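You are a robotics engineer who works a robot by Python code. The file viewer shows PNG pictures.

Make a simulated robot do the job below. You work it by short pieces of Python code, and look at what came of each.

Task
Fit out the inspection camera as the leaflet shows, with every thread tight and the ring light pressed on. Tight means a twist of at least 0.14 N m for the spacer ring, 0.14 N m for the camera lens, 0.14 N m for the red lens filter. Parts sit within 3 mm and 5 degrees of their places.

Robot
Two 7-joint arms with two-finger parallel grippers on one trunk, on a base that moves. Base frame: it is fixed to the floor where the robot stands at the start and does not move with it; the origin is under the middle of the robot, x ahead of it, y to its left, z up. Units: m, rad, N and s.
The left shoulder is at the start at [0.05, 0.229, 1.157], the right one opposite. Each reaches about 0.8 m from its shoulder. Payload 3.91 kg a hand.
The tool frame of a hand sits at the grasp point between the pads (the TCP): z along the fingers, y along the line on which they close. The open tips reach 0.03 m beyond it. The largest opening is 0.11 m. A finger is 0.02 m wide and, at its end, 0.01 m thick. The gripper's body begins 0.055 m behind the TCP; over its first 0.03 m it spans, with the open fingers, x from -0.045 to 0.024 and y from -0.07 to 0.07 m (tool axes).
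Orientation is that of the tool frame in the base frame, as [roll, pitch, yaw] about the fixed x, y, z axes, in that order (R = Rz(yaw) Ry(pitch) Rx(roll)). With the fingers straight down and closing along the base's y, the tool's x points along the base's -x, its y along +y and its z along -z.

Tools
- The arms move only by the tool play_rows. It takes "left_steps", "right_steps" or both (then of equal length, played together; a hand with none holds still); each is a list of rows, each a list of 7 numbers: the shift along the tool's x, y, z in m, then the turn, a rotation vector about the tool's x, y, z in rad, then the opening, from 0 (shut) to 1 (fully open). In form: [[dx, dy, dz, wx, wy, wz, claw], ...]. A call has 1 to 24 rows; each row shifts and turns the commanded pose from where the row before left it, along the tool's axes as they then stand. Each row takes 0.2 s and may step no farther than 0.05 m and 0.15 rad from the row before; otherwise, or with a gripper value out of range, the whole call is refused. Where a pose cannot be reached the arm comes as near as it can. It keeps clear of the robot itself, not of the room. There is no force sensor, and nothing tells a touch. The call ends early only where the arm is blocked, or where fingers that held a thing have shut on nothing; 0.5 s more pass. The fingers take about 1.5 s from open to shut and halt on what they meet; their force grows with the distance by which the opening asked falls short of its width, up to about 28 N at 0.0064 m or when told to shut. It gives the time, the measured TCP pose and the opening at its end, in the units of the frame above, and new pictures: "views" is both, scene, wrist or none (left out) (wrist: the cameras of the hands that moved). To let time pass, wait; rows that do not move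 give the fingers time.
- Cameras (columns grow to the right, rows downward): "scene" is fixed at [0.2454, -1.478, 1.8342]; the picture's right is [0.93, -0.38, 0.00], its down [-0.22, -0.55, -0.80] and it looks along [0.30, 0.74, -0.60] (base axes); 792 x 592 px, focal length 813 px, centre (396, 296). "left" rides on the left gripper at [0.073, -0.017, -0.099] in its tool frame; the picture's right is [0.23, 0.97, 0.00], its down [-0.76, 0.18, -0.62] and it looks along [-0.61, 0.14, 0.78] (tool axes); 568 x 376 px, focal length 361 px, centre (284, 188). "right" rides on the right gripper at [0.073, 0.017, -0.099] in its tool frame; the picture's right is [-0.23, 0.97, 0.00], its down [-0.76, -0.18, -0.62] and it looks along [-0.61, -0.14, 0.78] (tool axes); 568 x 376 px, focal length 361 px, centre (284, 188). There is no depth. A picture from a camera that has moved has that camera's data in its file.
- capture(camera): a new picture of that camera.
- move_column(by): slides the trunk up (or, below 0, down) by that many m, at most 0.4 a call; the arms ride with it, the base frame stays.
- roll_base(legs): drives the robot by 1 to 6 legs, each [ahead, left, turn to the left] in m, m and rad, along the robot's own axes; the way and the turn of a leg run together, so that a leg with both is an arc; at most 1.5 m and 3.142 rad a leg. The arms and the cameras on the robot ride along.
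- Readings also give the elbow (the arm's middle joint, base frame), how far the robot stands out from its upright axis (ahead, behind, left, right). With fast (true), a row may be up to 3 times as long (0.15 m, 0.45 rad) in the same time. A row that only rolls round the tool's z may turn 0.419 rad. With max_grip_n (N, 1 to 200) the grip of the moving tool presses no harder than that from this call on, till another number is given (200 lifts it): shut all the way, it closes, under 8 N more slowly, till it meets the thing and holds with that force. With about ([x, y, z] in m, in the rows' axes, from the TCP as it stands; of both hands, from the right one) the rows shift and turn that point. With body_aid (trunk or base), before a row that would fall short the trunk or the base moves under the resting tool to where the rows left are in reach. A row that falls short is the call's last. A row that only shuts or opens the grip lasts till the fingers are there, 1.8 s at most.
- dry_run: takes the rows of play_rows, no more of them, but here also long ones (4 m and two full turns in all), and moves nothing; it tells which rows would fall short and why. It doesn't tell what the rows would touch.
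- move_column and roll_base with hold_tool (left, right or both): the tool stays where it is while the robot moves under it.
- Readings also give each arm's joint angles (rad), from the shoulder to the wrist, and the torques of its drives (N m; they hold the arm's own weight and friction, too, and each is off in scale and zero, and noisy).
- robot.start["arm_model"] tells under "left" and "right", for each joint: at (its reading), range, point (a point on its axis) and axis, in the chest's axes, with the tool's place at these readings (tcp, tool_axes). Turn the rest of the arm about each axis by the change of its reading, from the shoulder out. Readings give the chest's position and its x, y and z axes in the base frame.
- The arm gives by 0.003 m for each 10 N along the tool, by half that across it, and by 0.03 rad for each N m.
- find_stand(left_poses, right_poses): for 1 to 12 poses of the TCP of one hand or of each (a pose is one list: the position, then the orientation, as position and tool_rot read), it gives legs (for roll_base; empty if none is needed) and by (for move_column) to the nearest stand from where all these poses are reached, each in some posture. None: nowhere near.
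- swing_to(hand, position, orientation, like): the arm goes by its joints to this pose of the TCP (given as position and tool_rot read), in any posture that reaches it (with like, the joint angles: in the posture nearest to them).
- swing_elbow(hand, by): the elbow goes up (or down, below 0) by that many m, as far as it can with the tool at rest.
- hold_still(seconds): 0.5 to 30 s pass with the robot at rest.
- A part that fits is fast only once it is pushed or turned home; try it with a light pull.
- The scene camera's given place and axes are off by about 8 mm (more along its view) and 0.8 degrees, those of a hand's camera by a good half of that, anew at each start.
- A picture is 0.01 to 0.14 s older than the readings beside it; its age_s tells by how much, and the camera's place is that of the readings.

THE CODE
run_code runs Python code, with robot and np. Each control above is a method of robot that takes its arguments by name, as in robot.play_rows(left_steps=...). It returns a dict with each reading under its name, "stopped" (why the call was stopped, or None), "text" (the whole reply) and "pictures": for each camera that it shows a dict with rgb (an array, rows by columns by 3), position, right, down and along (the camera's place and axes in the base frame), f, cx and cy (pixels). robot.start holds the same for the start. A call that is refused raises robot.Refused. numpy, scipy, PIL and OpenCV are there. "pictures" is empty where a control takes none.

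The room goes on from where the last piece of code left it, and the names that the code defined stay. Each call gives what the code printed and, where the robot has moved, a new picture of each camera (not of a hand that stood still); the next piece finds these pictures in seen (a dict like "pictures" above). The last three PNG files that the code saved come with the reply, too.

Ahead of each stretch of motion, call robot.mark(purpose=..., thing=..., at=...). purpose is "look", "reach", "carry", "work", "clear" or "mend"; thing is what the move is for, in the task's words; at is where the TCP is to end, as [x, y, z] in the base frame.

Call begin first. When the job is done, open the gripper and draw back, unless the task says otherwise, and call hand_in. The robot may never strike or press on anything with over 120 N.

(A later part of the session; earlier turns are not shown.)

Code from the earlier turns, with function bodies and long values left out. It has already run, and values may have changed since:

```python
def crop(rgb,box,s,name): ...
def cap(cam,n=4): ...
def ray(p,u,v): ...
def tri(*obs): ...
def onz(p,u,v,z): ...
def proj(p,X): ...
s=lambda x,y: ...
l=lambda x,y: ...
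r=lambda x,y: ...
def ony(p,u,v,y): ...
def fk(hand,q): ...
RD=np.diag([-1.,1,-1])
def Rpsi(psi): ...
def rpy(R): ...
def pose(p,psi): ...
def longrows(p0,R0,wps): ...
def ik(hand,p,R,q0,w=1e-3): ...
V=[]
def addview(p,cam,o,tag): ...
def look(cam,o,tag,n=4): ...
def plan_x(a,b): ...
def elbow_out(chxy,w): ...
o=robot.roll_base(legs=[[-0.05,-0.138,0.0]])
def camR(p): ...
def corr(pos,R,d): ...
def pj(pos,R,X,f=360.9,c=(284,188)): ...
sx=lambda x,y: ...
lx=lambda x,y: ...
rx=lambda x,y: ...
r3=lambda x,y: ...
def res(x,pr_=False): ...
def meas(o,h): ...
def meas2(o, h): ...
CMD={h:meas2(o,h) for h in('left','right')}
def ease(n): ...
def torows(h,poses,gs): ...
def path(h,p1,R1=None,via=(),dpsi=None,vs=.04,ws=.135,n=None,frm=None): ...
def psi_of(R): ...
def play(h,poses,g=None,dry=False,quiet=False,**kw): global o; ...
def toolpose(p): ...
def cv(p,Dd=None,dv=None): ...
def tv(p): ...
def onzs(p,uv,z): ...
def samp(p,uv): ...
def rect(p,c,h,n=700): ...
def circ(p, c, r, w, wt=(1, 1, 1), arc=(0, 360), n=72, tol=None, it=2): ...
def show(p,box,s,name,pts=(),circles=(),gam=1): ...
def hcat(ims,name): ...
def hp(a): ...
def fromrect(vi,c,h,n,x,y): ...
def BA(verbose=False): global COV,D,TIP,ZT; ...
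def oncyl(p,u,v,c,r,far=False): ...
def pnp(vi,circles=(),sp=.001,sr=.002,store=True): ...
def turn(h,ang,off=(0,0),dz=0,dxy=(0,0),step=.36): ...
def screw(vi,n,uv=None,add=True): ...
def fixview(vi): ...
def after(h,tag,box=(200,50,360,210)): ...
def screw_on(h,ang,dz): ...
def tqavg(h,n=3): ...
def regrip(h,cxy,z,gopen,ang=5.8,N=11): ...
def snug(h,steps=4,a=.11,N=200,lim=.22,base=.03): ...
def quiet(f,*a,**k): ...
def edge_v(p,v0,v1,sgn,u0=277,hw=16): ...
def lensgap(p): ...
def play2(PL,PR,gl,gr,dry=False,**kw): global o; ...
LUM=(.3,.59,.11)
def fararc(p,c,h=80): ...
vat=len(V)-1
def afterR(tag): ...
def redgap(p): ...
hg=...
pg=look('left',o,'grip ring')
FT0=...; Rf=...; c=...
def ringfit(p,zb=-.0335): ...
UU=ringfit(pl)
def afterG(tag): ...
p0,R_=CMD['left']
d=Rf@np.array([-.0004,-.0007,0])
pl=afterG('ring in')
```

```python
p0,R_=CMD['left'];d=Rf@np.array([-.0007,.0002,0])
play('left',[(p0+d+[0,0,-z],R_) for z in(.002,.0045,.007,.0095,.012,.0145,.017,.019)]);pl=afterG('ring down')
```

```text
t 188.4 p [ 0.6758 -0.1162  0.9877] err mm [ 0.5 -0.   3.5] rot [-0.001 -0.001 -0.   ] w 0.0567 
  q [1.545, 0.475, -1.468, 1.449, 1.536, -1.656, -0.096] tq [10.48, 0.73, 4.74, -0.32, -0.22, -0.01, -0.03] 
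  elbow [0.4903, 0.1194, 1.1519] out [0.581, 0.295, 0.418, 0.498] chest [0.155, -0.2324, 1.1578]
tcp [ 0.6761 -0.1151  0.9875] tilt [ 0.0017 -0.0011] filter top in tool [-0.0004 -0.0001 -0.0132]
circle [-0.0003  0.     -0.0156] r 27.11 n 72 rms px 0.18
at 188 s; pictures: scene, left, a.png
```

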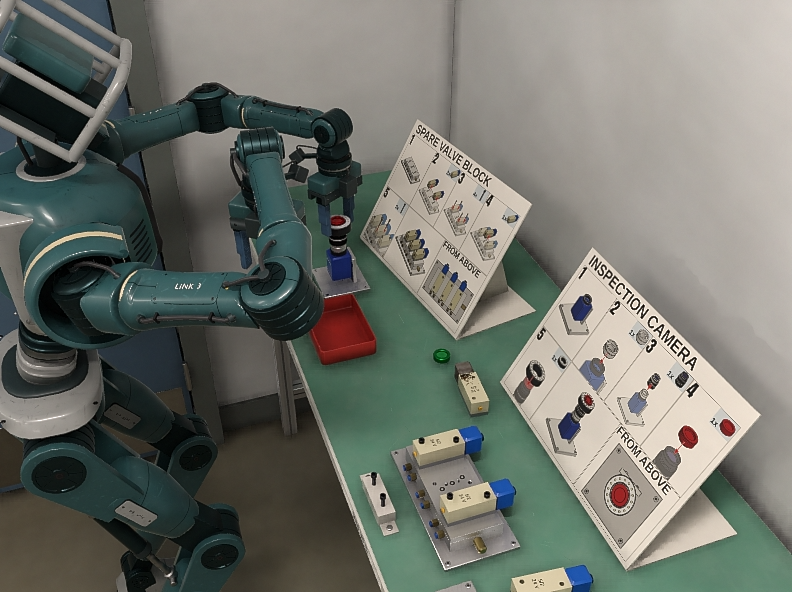

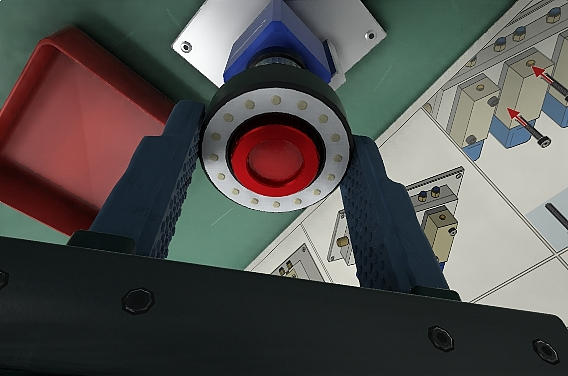

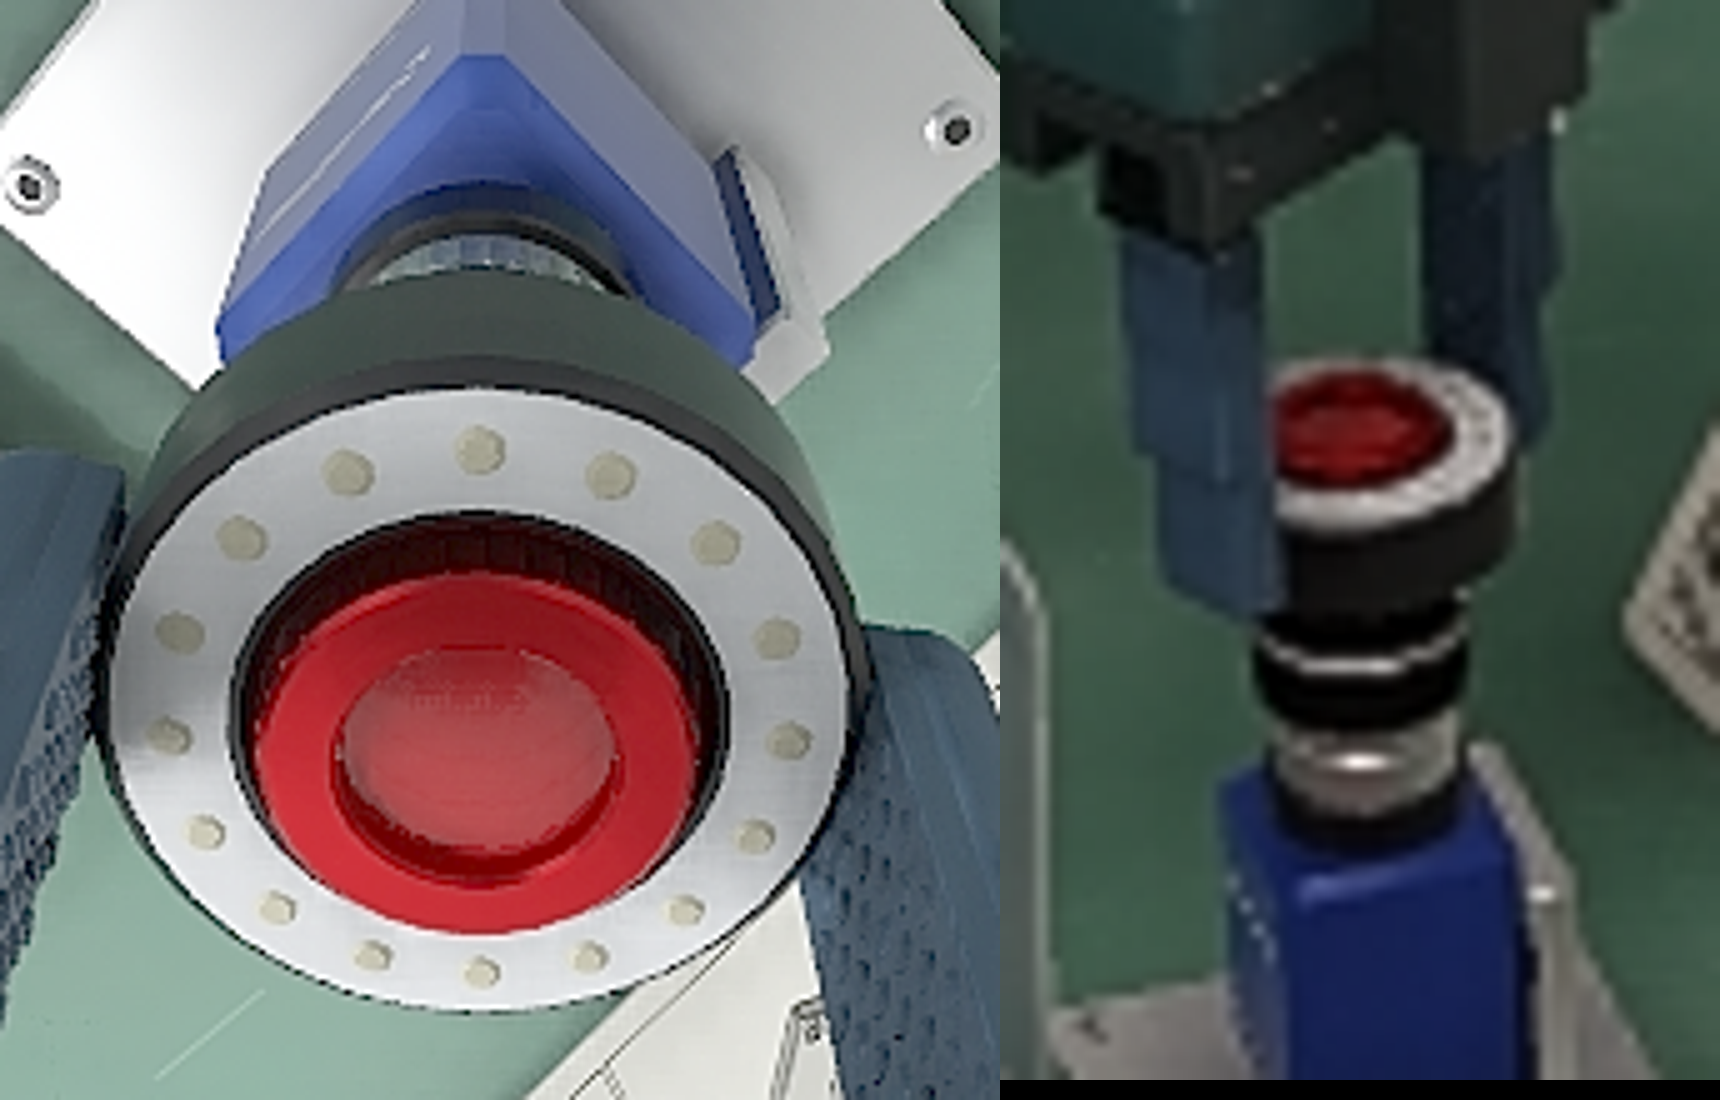

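```python
p0,R_=CMD['left']
play('left',[(p0+[0,0,-z],R_) for z in(.002,.004,.006,.008,.010,.012)]);pl=afterG('ring press')
```

```text
t 189.9 p [ 0.6756 -0.1159  0.9856] err mm [ 0.3  0.3 13.4] rot [-0.005 -0.008 -0.001] w 0.0567 
  q [1.538, 0.476, -1.466, 1.447, 1.529, -1.649, -0.099] tq [3.44, -0.29, -1.34, -0.21, -0.26, 0.37, -0.01] 
  elbow [0.4912, 0.1226, 1.1509] out [0.58, 0.295, 0.418, 0.499] chest [0.153, -0.2316, 1.1575]
tcp [ 0.676  -0.1157  0.9858] tilt [ 0.0085 -0.0044] filter top in tool [-0.0009  0.0002 -0.0115]
circle [ 0.0001  0.0001 -0.0156] r 27.19 n 68 rms px 0.28
at 190 s; pictures: scene, a.png
```

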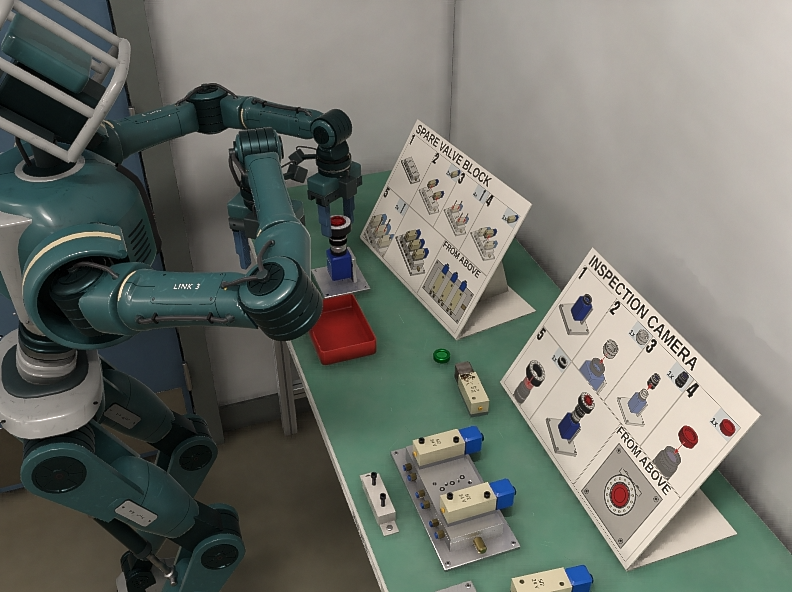

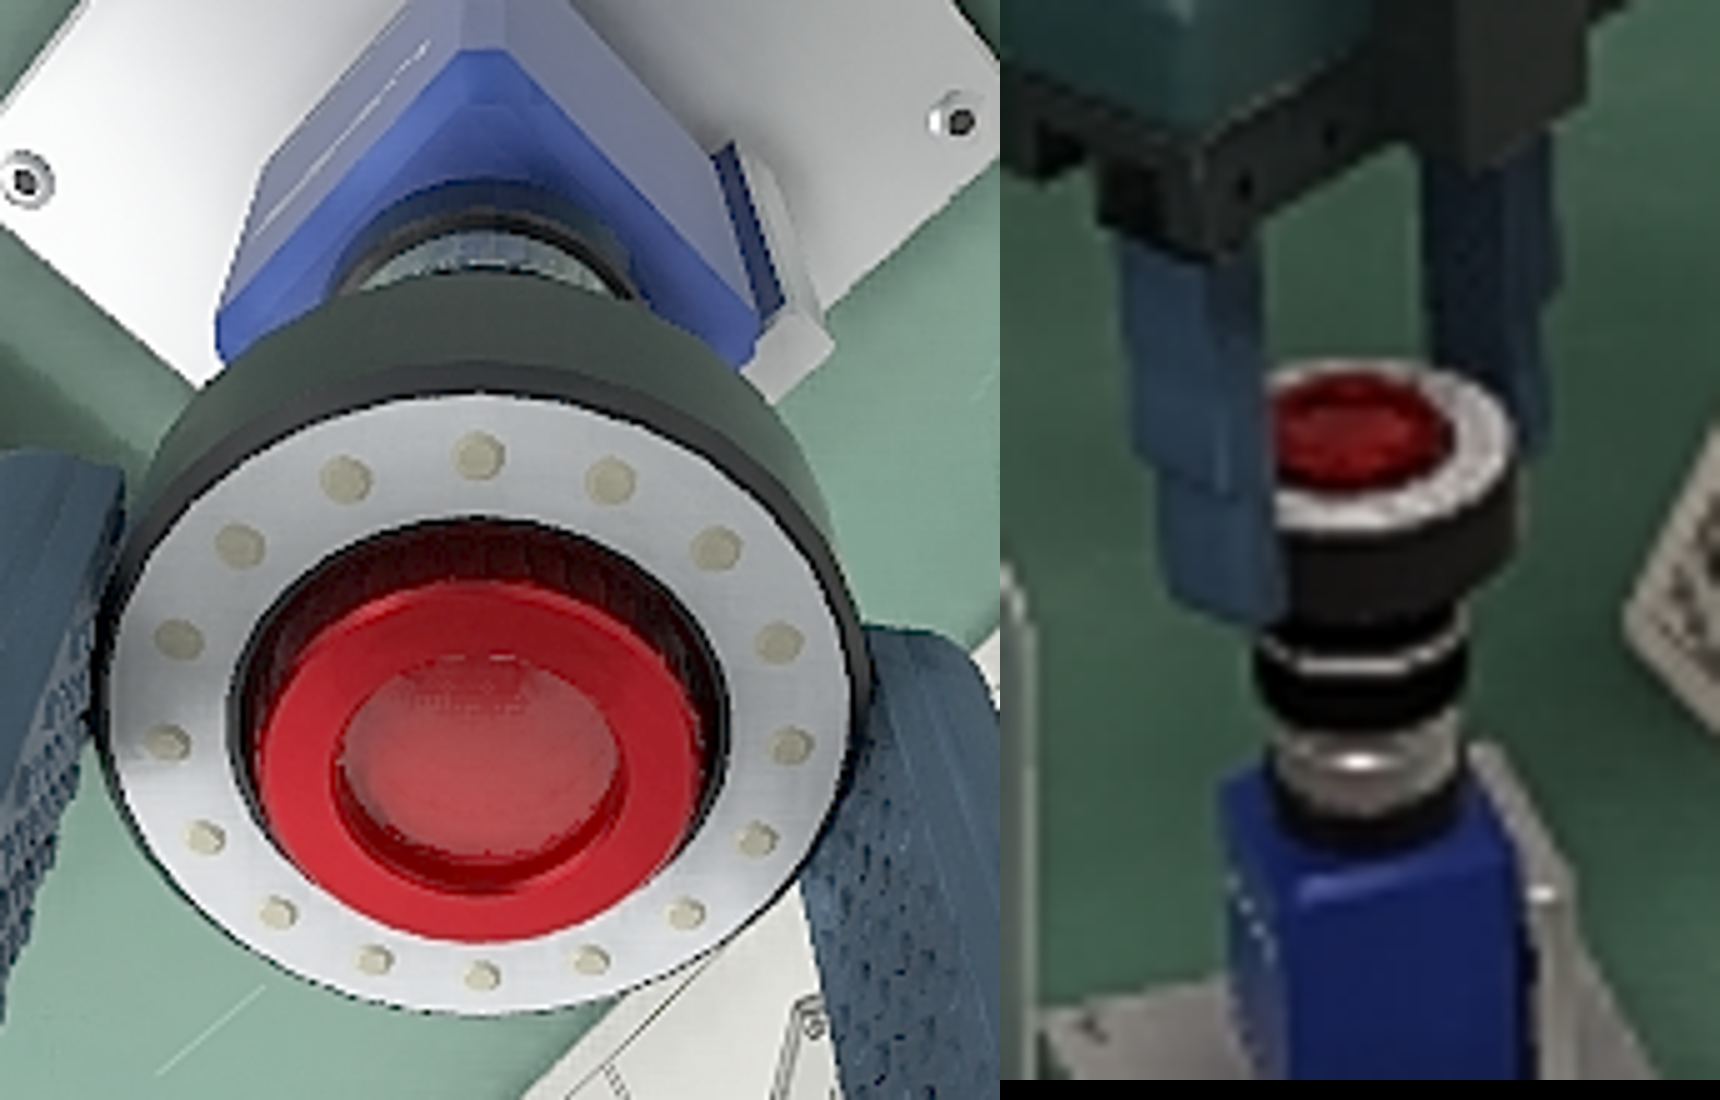

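```python
t=tv(V[27]);c=np.array([-.0008,0,.0038])
print('lens: top edge',oncyl(t,275,80+340/5,c,.016)[2],'junction',oncyl(t,275,80+247/5,c,.016)[2],'barrel edge',oncyl(t,275,80+204/5,c,.0184)[2])
for z in(-.007,-.008,-.009): circ(t,(-.0008,0,z),.0183,.0012,wt=(-1,-1,-1),arc=(125,260))
t=tv(V[vat]);c=np.array([.0001,0,-.0211]);print('filter: top edge',oncyl(t,190+605/6,70+175/6,c,.016)[2],'bottom edge',oncyl(t,190+605/6,70+109/6,c,.016)[2])
ims=[]
for p in V[-2:]:
    t=tv(p);U0,c0,r0=circ(t,hg,.0272,.003,wt=(-1,0,-1))
    for z in(-.0105,-.0115,-.0125):
        U,c,r_=circ(t,(c0[0],0,z),.016,.0015,wt=(0,1,1),arc=(-30,55));print('  far',c[0]+r_-c0[0]);U1,c,r_=circ(t,(c0[0],0,z),.016,.0015,wt=(-1,0,0),arc=(130,250));print('  near',c[0]-r_-c0[0])
    ims.append(show(p,(190,80,365,220),5,None,[U,U1]))
hcat(ims,'b.png')
```

```text
lens: top edge 0.003991240080716885 junction -0.007349986227493652 barrel edge -0.008683515337966866
circle [-0.0014 -0.0003 -0.007 ] r 18.59 n 62 rms px 0.26
circle [-0.0007 -0.0002 -0.008 ] r 18.76 n 60 rms px 0.24
circle [-0.     -0.0001 -0.009 ] r 18.91 n 61 rms px 0.23
filter: top edge -0.02130291370872875 bottom edge -0.030873854002126305
circle [-0.0003  0.     -0.0156] r 27.11 n 72 rms px 0.18
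circle [-0.0013 -0.0003 -0.0105] r 15.72 n 67 rms px 0.25
  far 0.014715458222162924
circle [-0.001  -0.0002 -0.0105] r 15.84 n 68 rms px 0.17
  near -0.016483569211131158
circle [-0.0009 -0.0002 -0.0115] r 16.11 n 67 rms px 0.26
  far 0.015521814604183996
circle [-0.0003 -0.0001 -0.0115] r 15.98 n 68 rms px 0.16
  near -0.015961854007268572
circle [-0.0003 -0.     -0.0125] r 16.25 n 67 rms px 0.26
  far 0.016341499406482548
circle [ 0.0004  0.0001 -0.0125] r 16.13 n 68 rms px 0.16
  near -0.015434516679728397
circle [ 0.0001  0.0001 -0.0156] r 27.19 n 68 rms px 0.28
circle [-0.0004  0.     -0.0105] r 15.64 n 72 rms px 0.19
  far 0.015182519381973814
circle [-0.0003  0.0001 -0.0105] r 16.00 n 66 rms px 0.18
  near -0.016325530607610224
circle [ 0.0003  0.0002 -0.0115] r 15.79 n 72 rms px 0.19
  far 0.01600708855160292
circle [ 0.0004  0.0003 -0.0115] r 16.15 n 66 rms px 0.17
  near -0.015794346204023518
circle [ 0.0009  0.0003 -0.0125] r 15.94 n 72 rms px 0.18
  far 0.016833544144101178
circle [ 0.0011  0.0004 -0.0125] r 16.30 n 66 rms px 0.18
  near -0.015264802915624884
at 190 s; pictures: b.png
```

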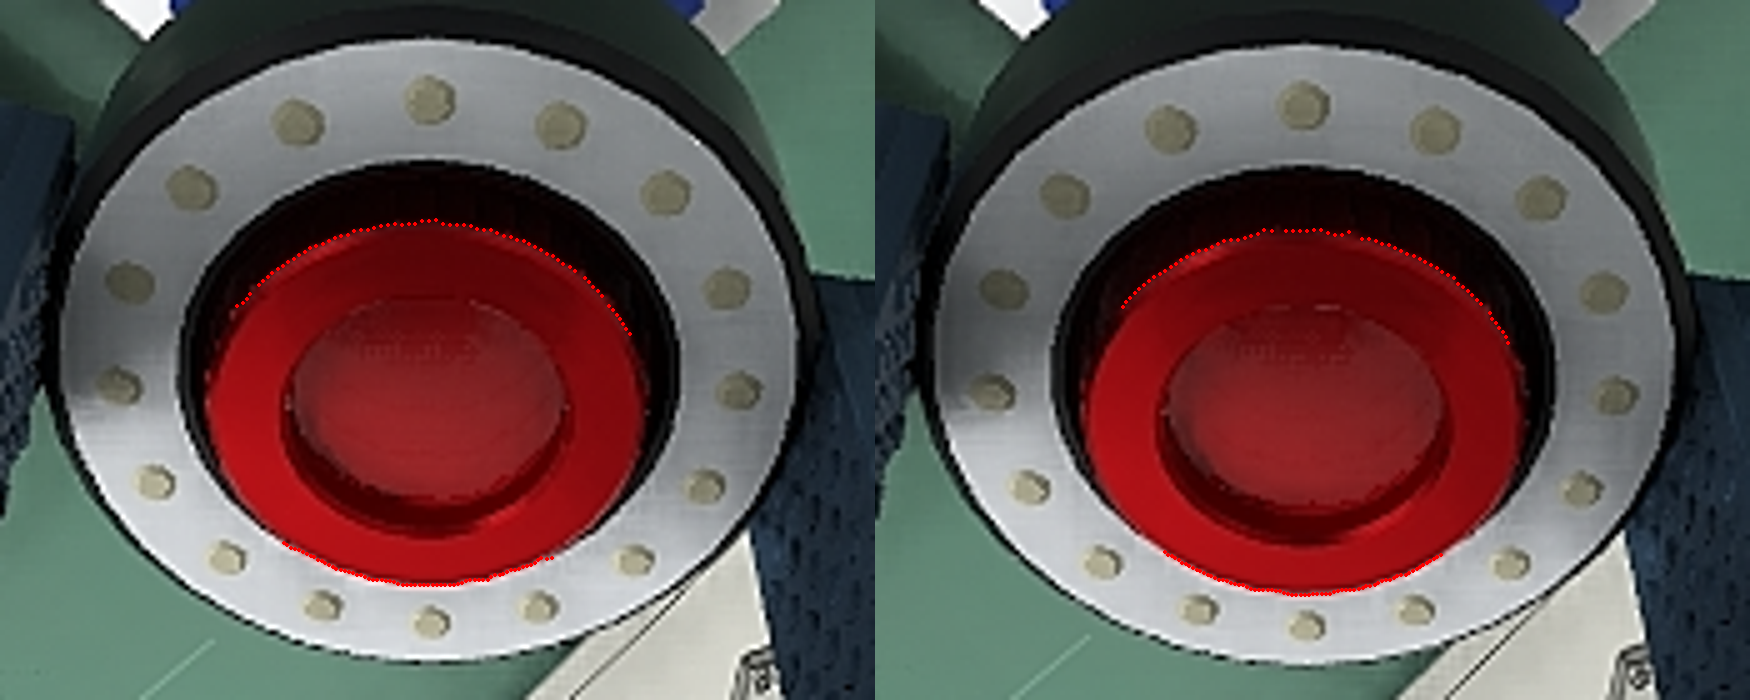

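```python
p0,R_=CMD['left']
play('left',[(p0+[0,0,z],R_) for z in(.005,.010,.013,.015,.0162)]);pl=afterG('ring pull')
t=tv(pl);U0,c0,r0=circ(t,hg,.0272,.003,wt=(-1,0,-1));U,c,r_=circ(t,(c0[0],0,-.0115),.016,.0015,wt=(0,1,1),arc=(-30,55));print('  far',c[0]+r_-c0[0])
```

```text
t 191.1 p [ 0.6761 -0.1162  0.9849] err mm [ 0.9 -0.1 -3.5] rot [-0.005 -0.003 -0.002] w 0.0566 
  q [1.55, 0.478, -1.482, 1.452, 1.543, -1.642, -0.098] tq [15.04, 2.02, 7.41, -0.19, -0.42, -0.46, 0.09] 
  elbow [0.4919, 0.122, 1.1537] out [0.581, 0.295, 0.418, 0.499] chest [0.1559, -0.2319, 1.1568]
tcp [ 0.6761 -0.1154  0.986 ] tilt [ 0.0032 -0.0044] filter top in tool [-0.0007 -0.     -0.0117]
circle [ 0.0001  0.0001 -0.0156] r 27.22 n 70 rms px 0.26
circle [ 0.0001  0.0001 -0.0156] r 27.22 n 70 rms px 0.26
circle [ 0.0004  0.0002 -0.0115] r 15.66 n 72 rms px 0.20
  far 0.016018379658409656
at 191 s; pictures: scene, a.png
```

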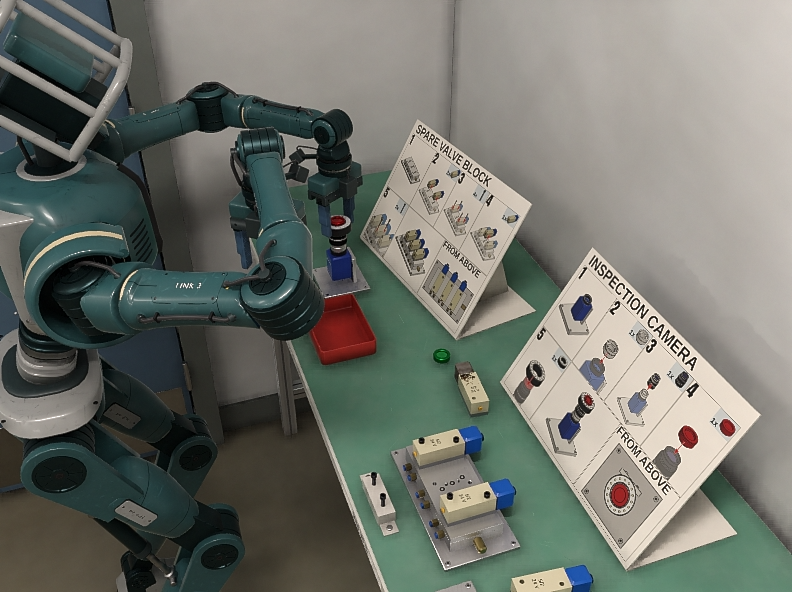

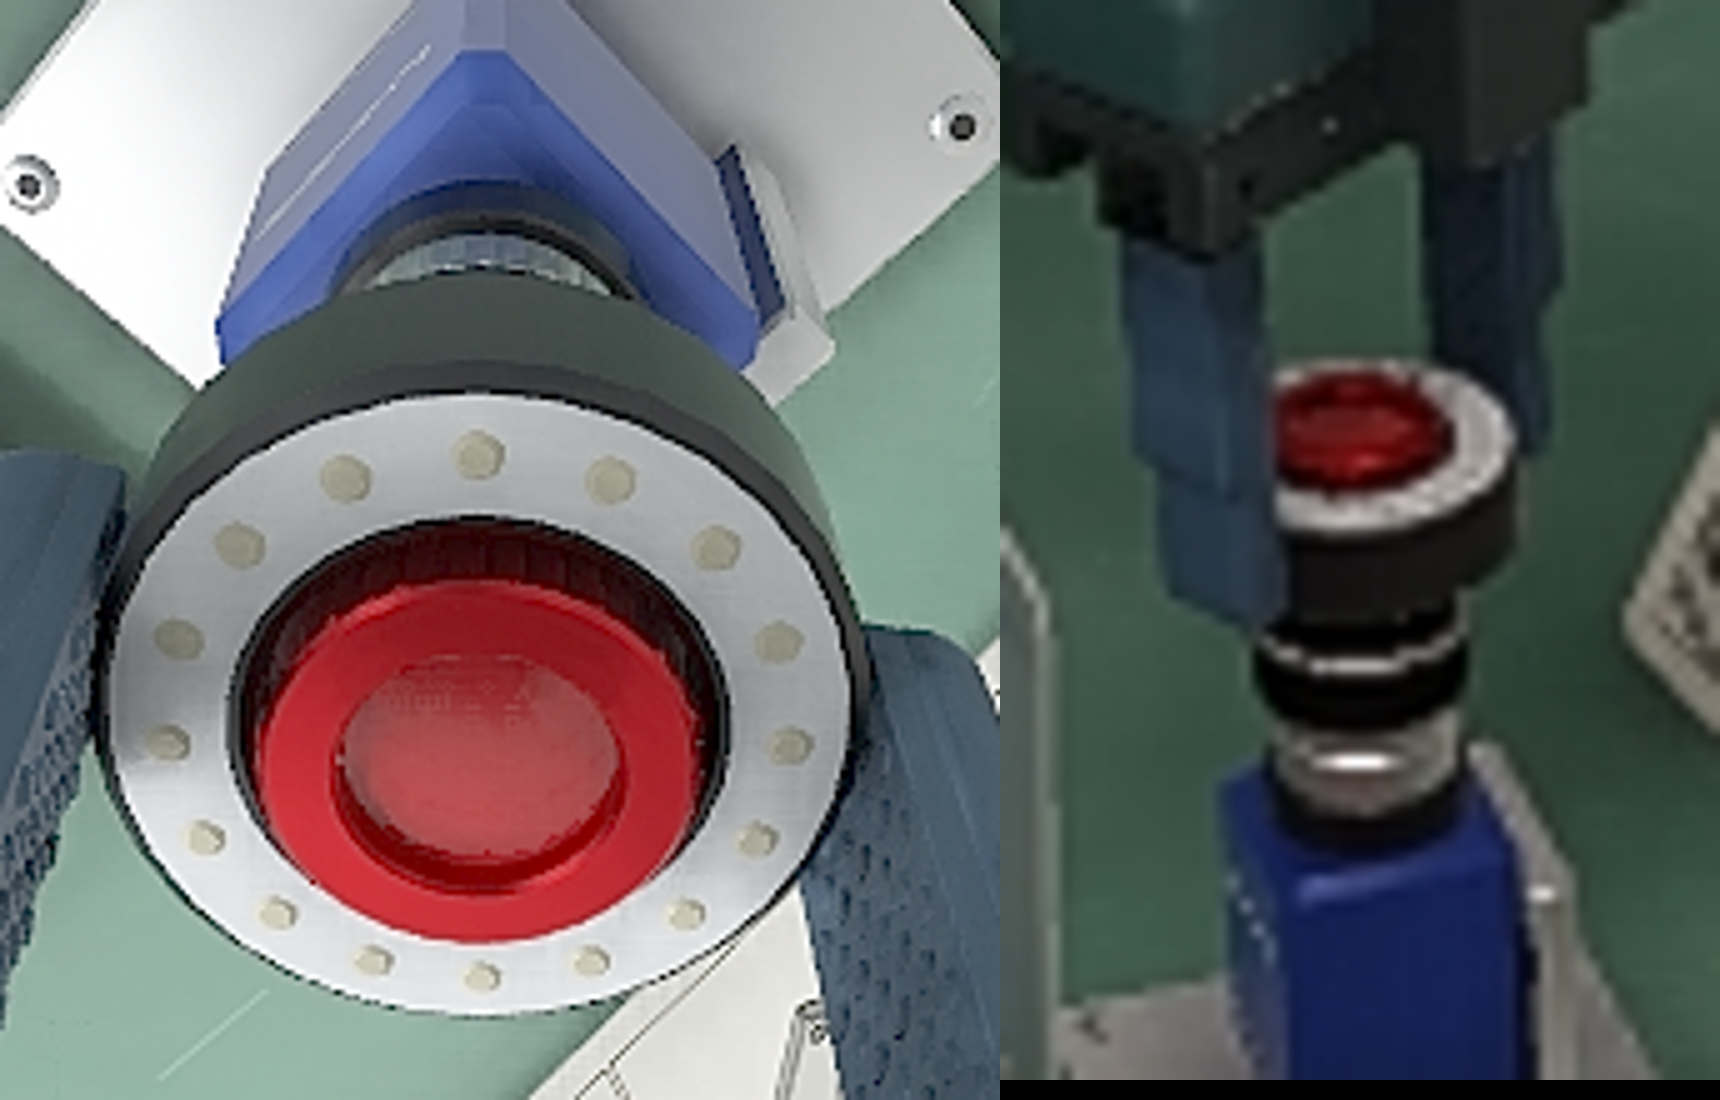

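```python
robot.mark(purpose='clear',thing='ring light',at=[0.63,-0.06,1.11])
p0,R_=CMD['left'];first=[(p0+[0,0,-.003],R_)]*2
ps_=first+path('left',(.63,-.06,1.11),via=[(.675,-.116,1.08)],frm=first[0],n=6)
gs=[0,.7]+list(np.linspace(.75,1,6))
if 'every row' in play('left',ps_,g=gs,dry=True):
    play('left',ps_,g=gs)
    pl=look('left',o,'end');ps=cap('scene')
    hcat([show(V[0],(270,180,500,430),3.5,None),show(ps,(270,180,500,430),3.5,None)],'a.png');show(pl,(170,0,400,200),5,'b.png',gam=.7)
```

```text
8 every row is in reach
t 193.5 p [ 0.6298 -0.0589  1.1116] err mm [-0.2  1.1  1.6] rot [-0.002 -0.004 -0.001] w 0.1099 
  q [1.824, 0.668, -1.466, 1.614, 1.785, -1.817, -0.084] tq [10.17, -2.37, 5.42, -1.14, 0.04, -0.16, 0.03] 
  elbow [0.4544, 0.1736, 1.2239] out [0.541, 0.295, 0.47, 0.498] chest [0.1556, -0.2316, 1.1568]
at 194 s; pictures: scene, left, a.png, b.png
```

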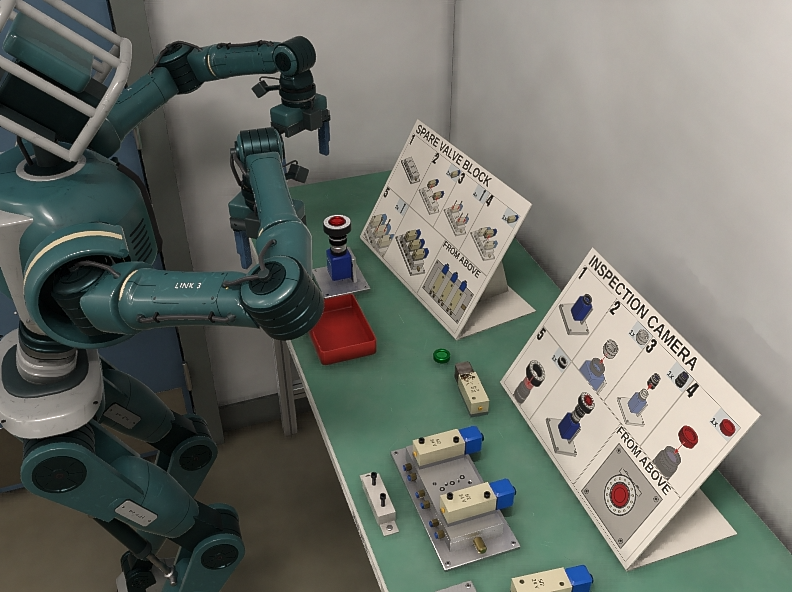

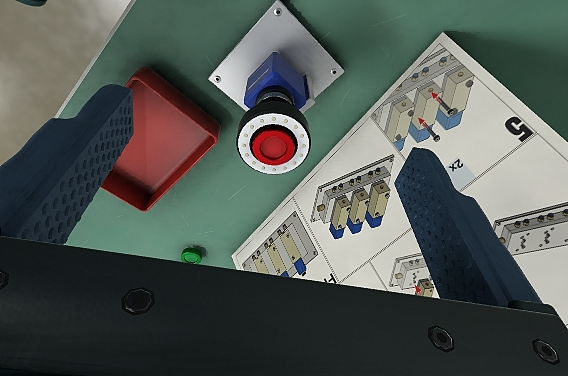

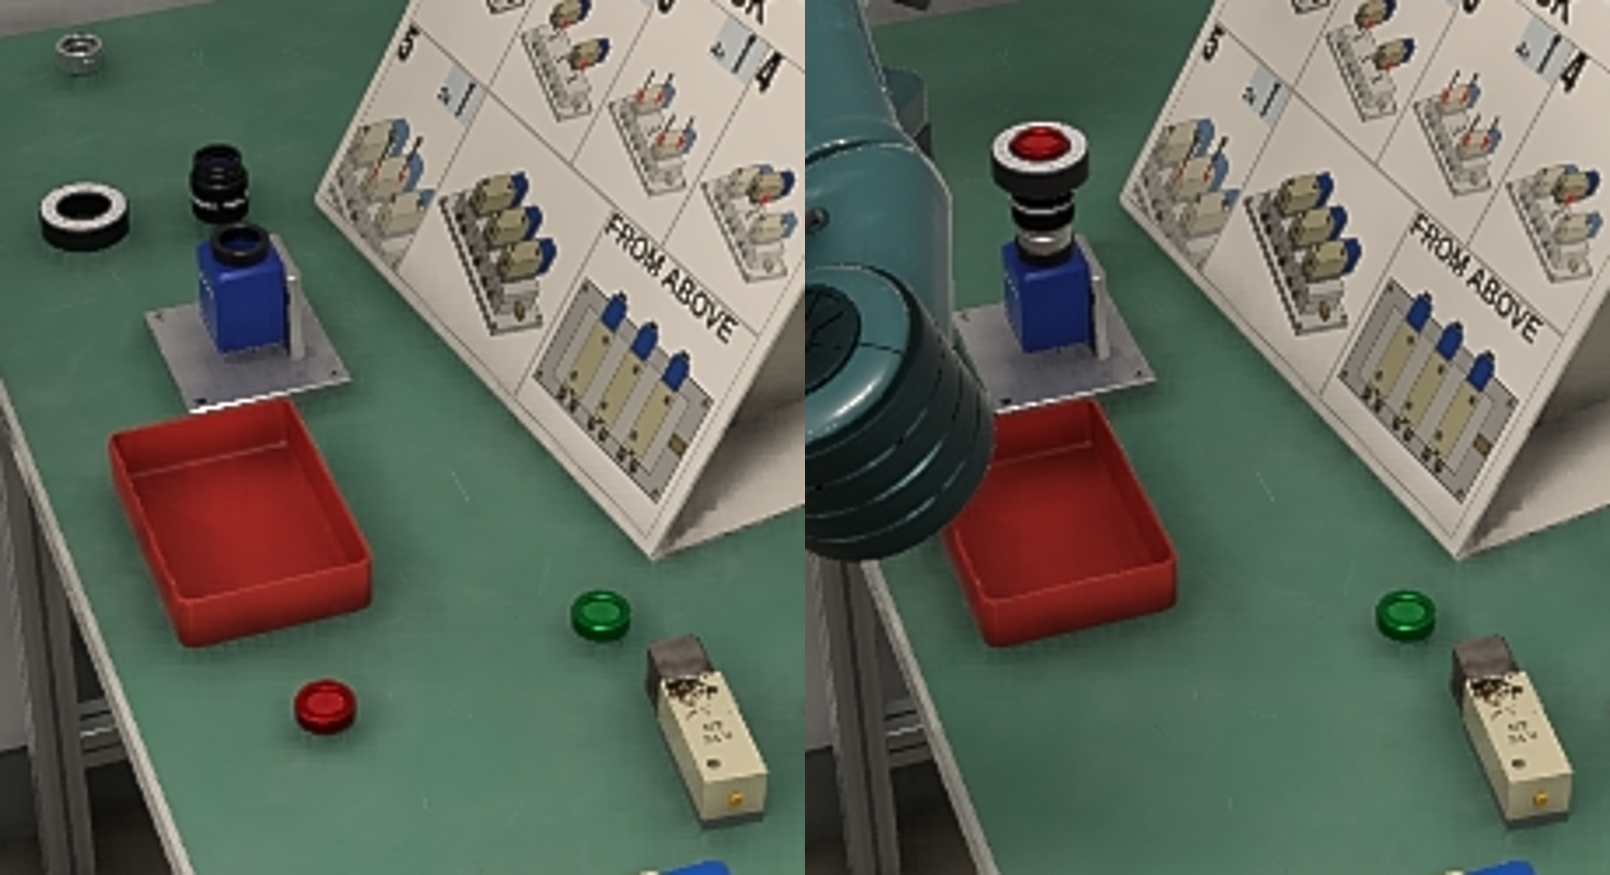

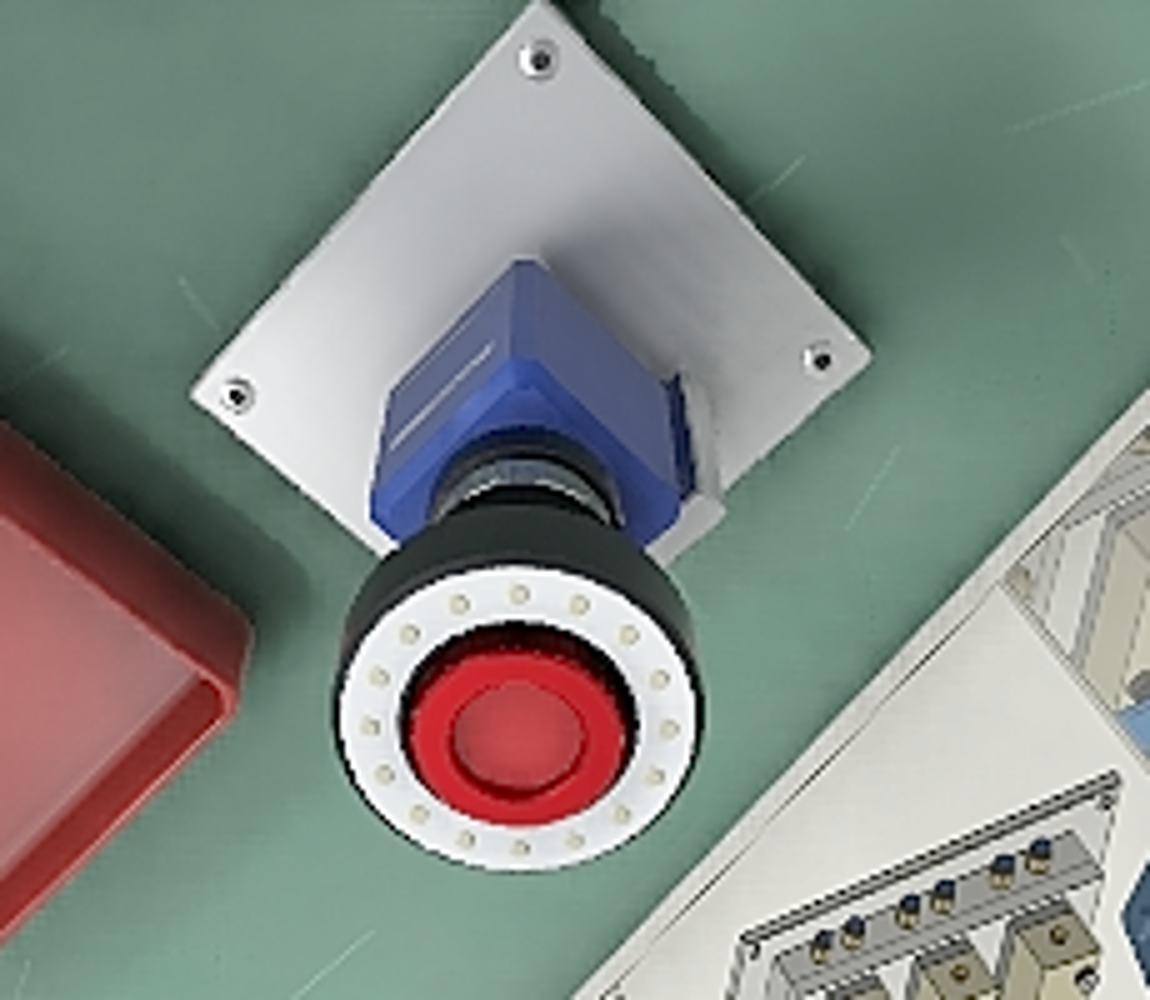

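Request:
hand_in()

```text
Handed in.
```

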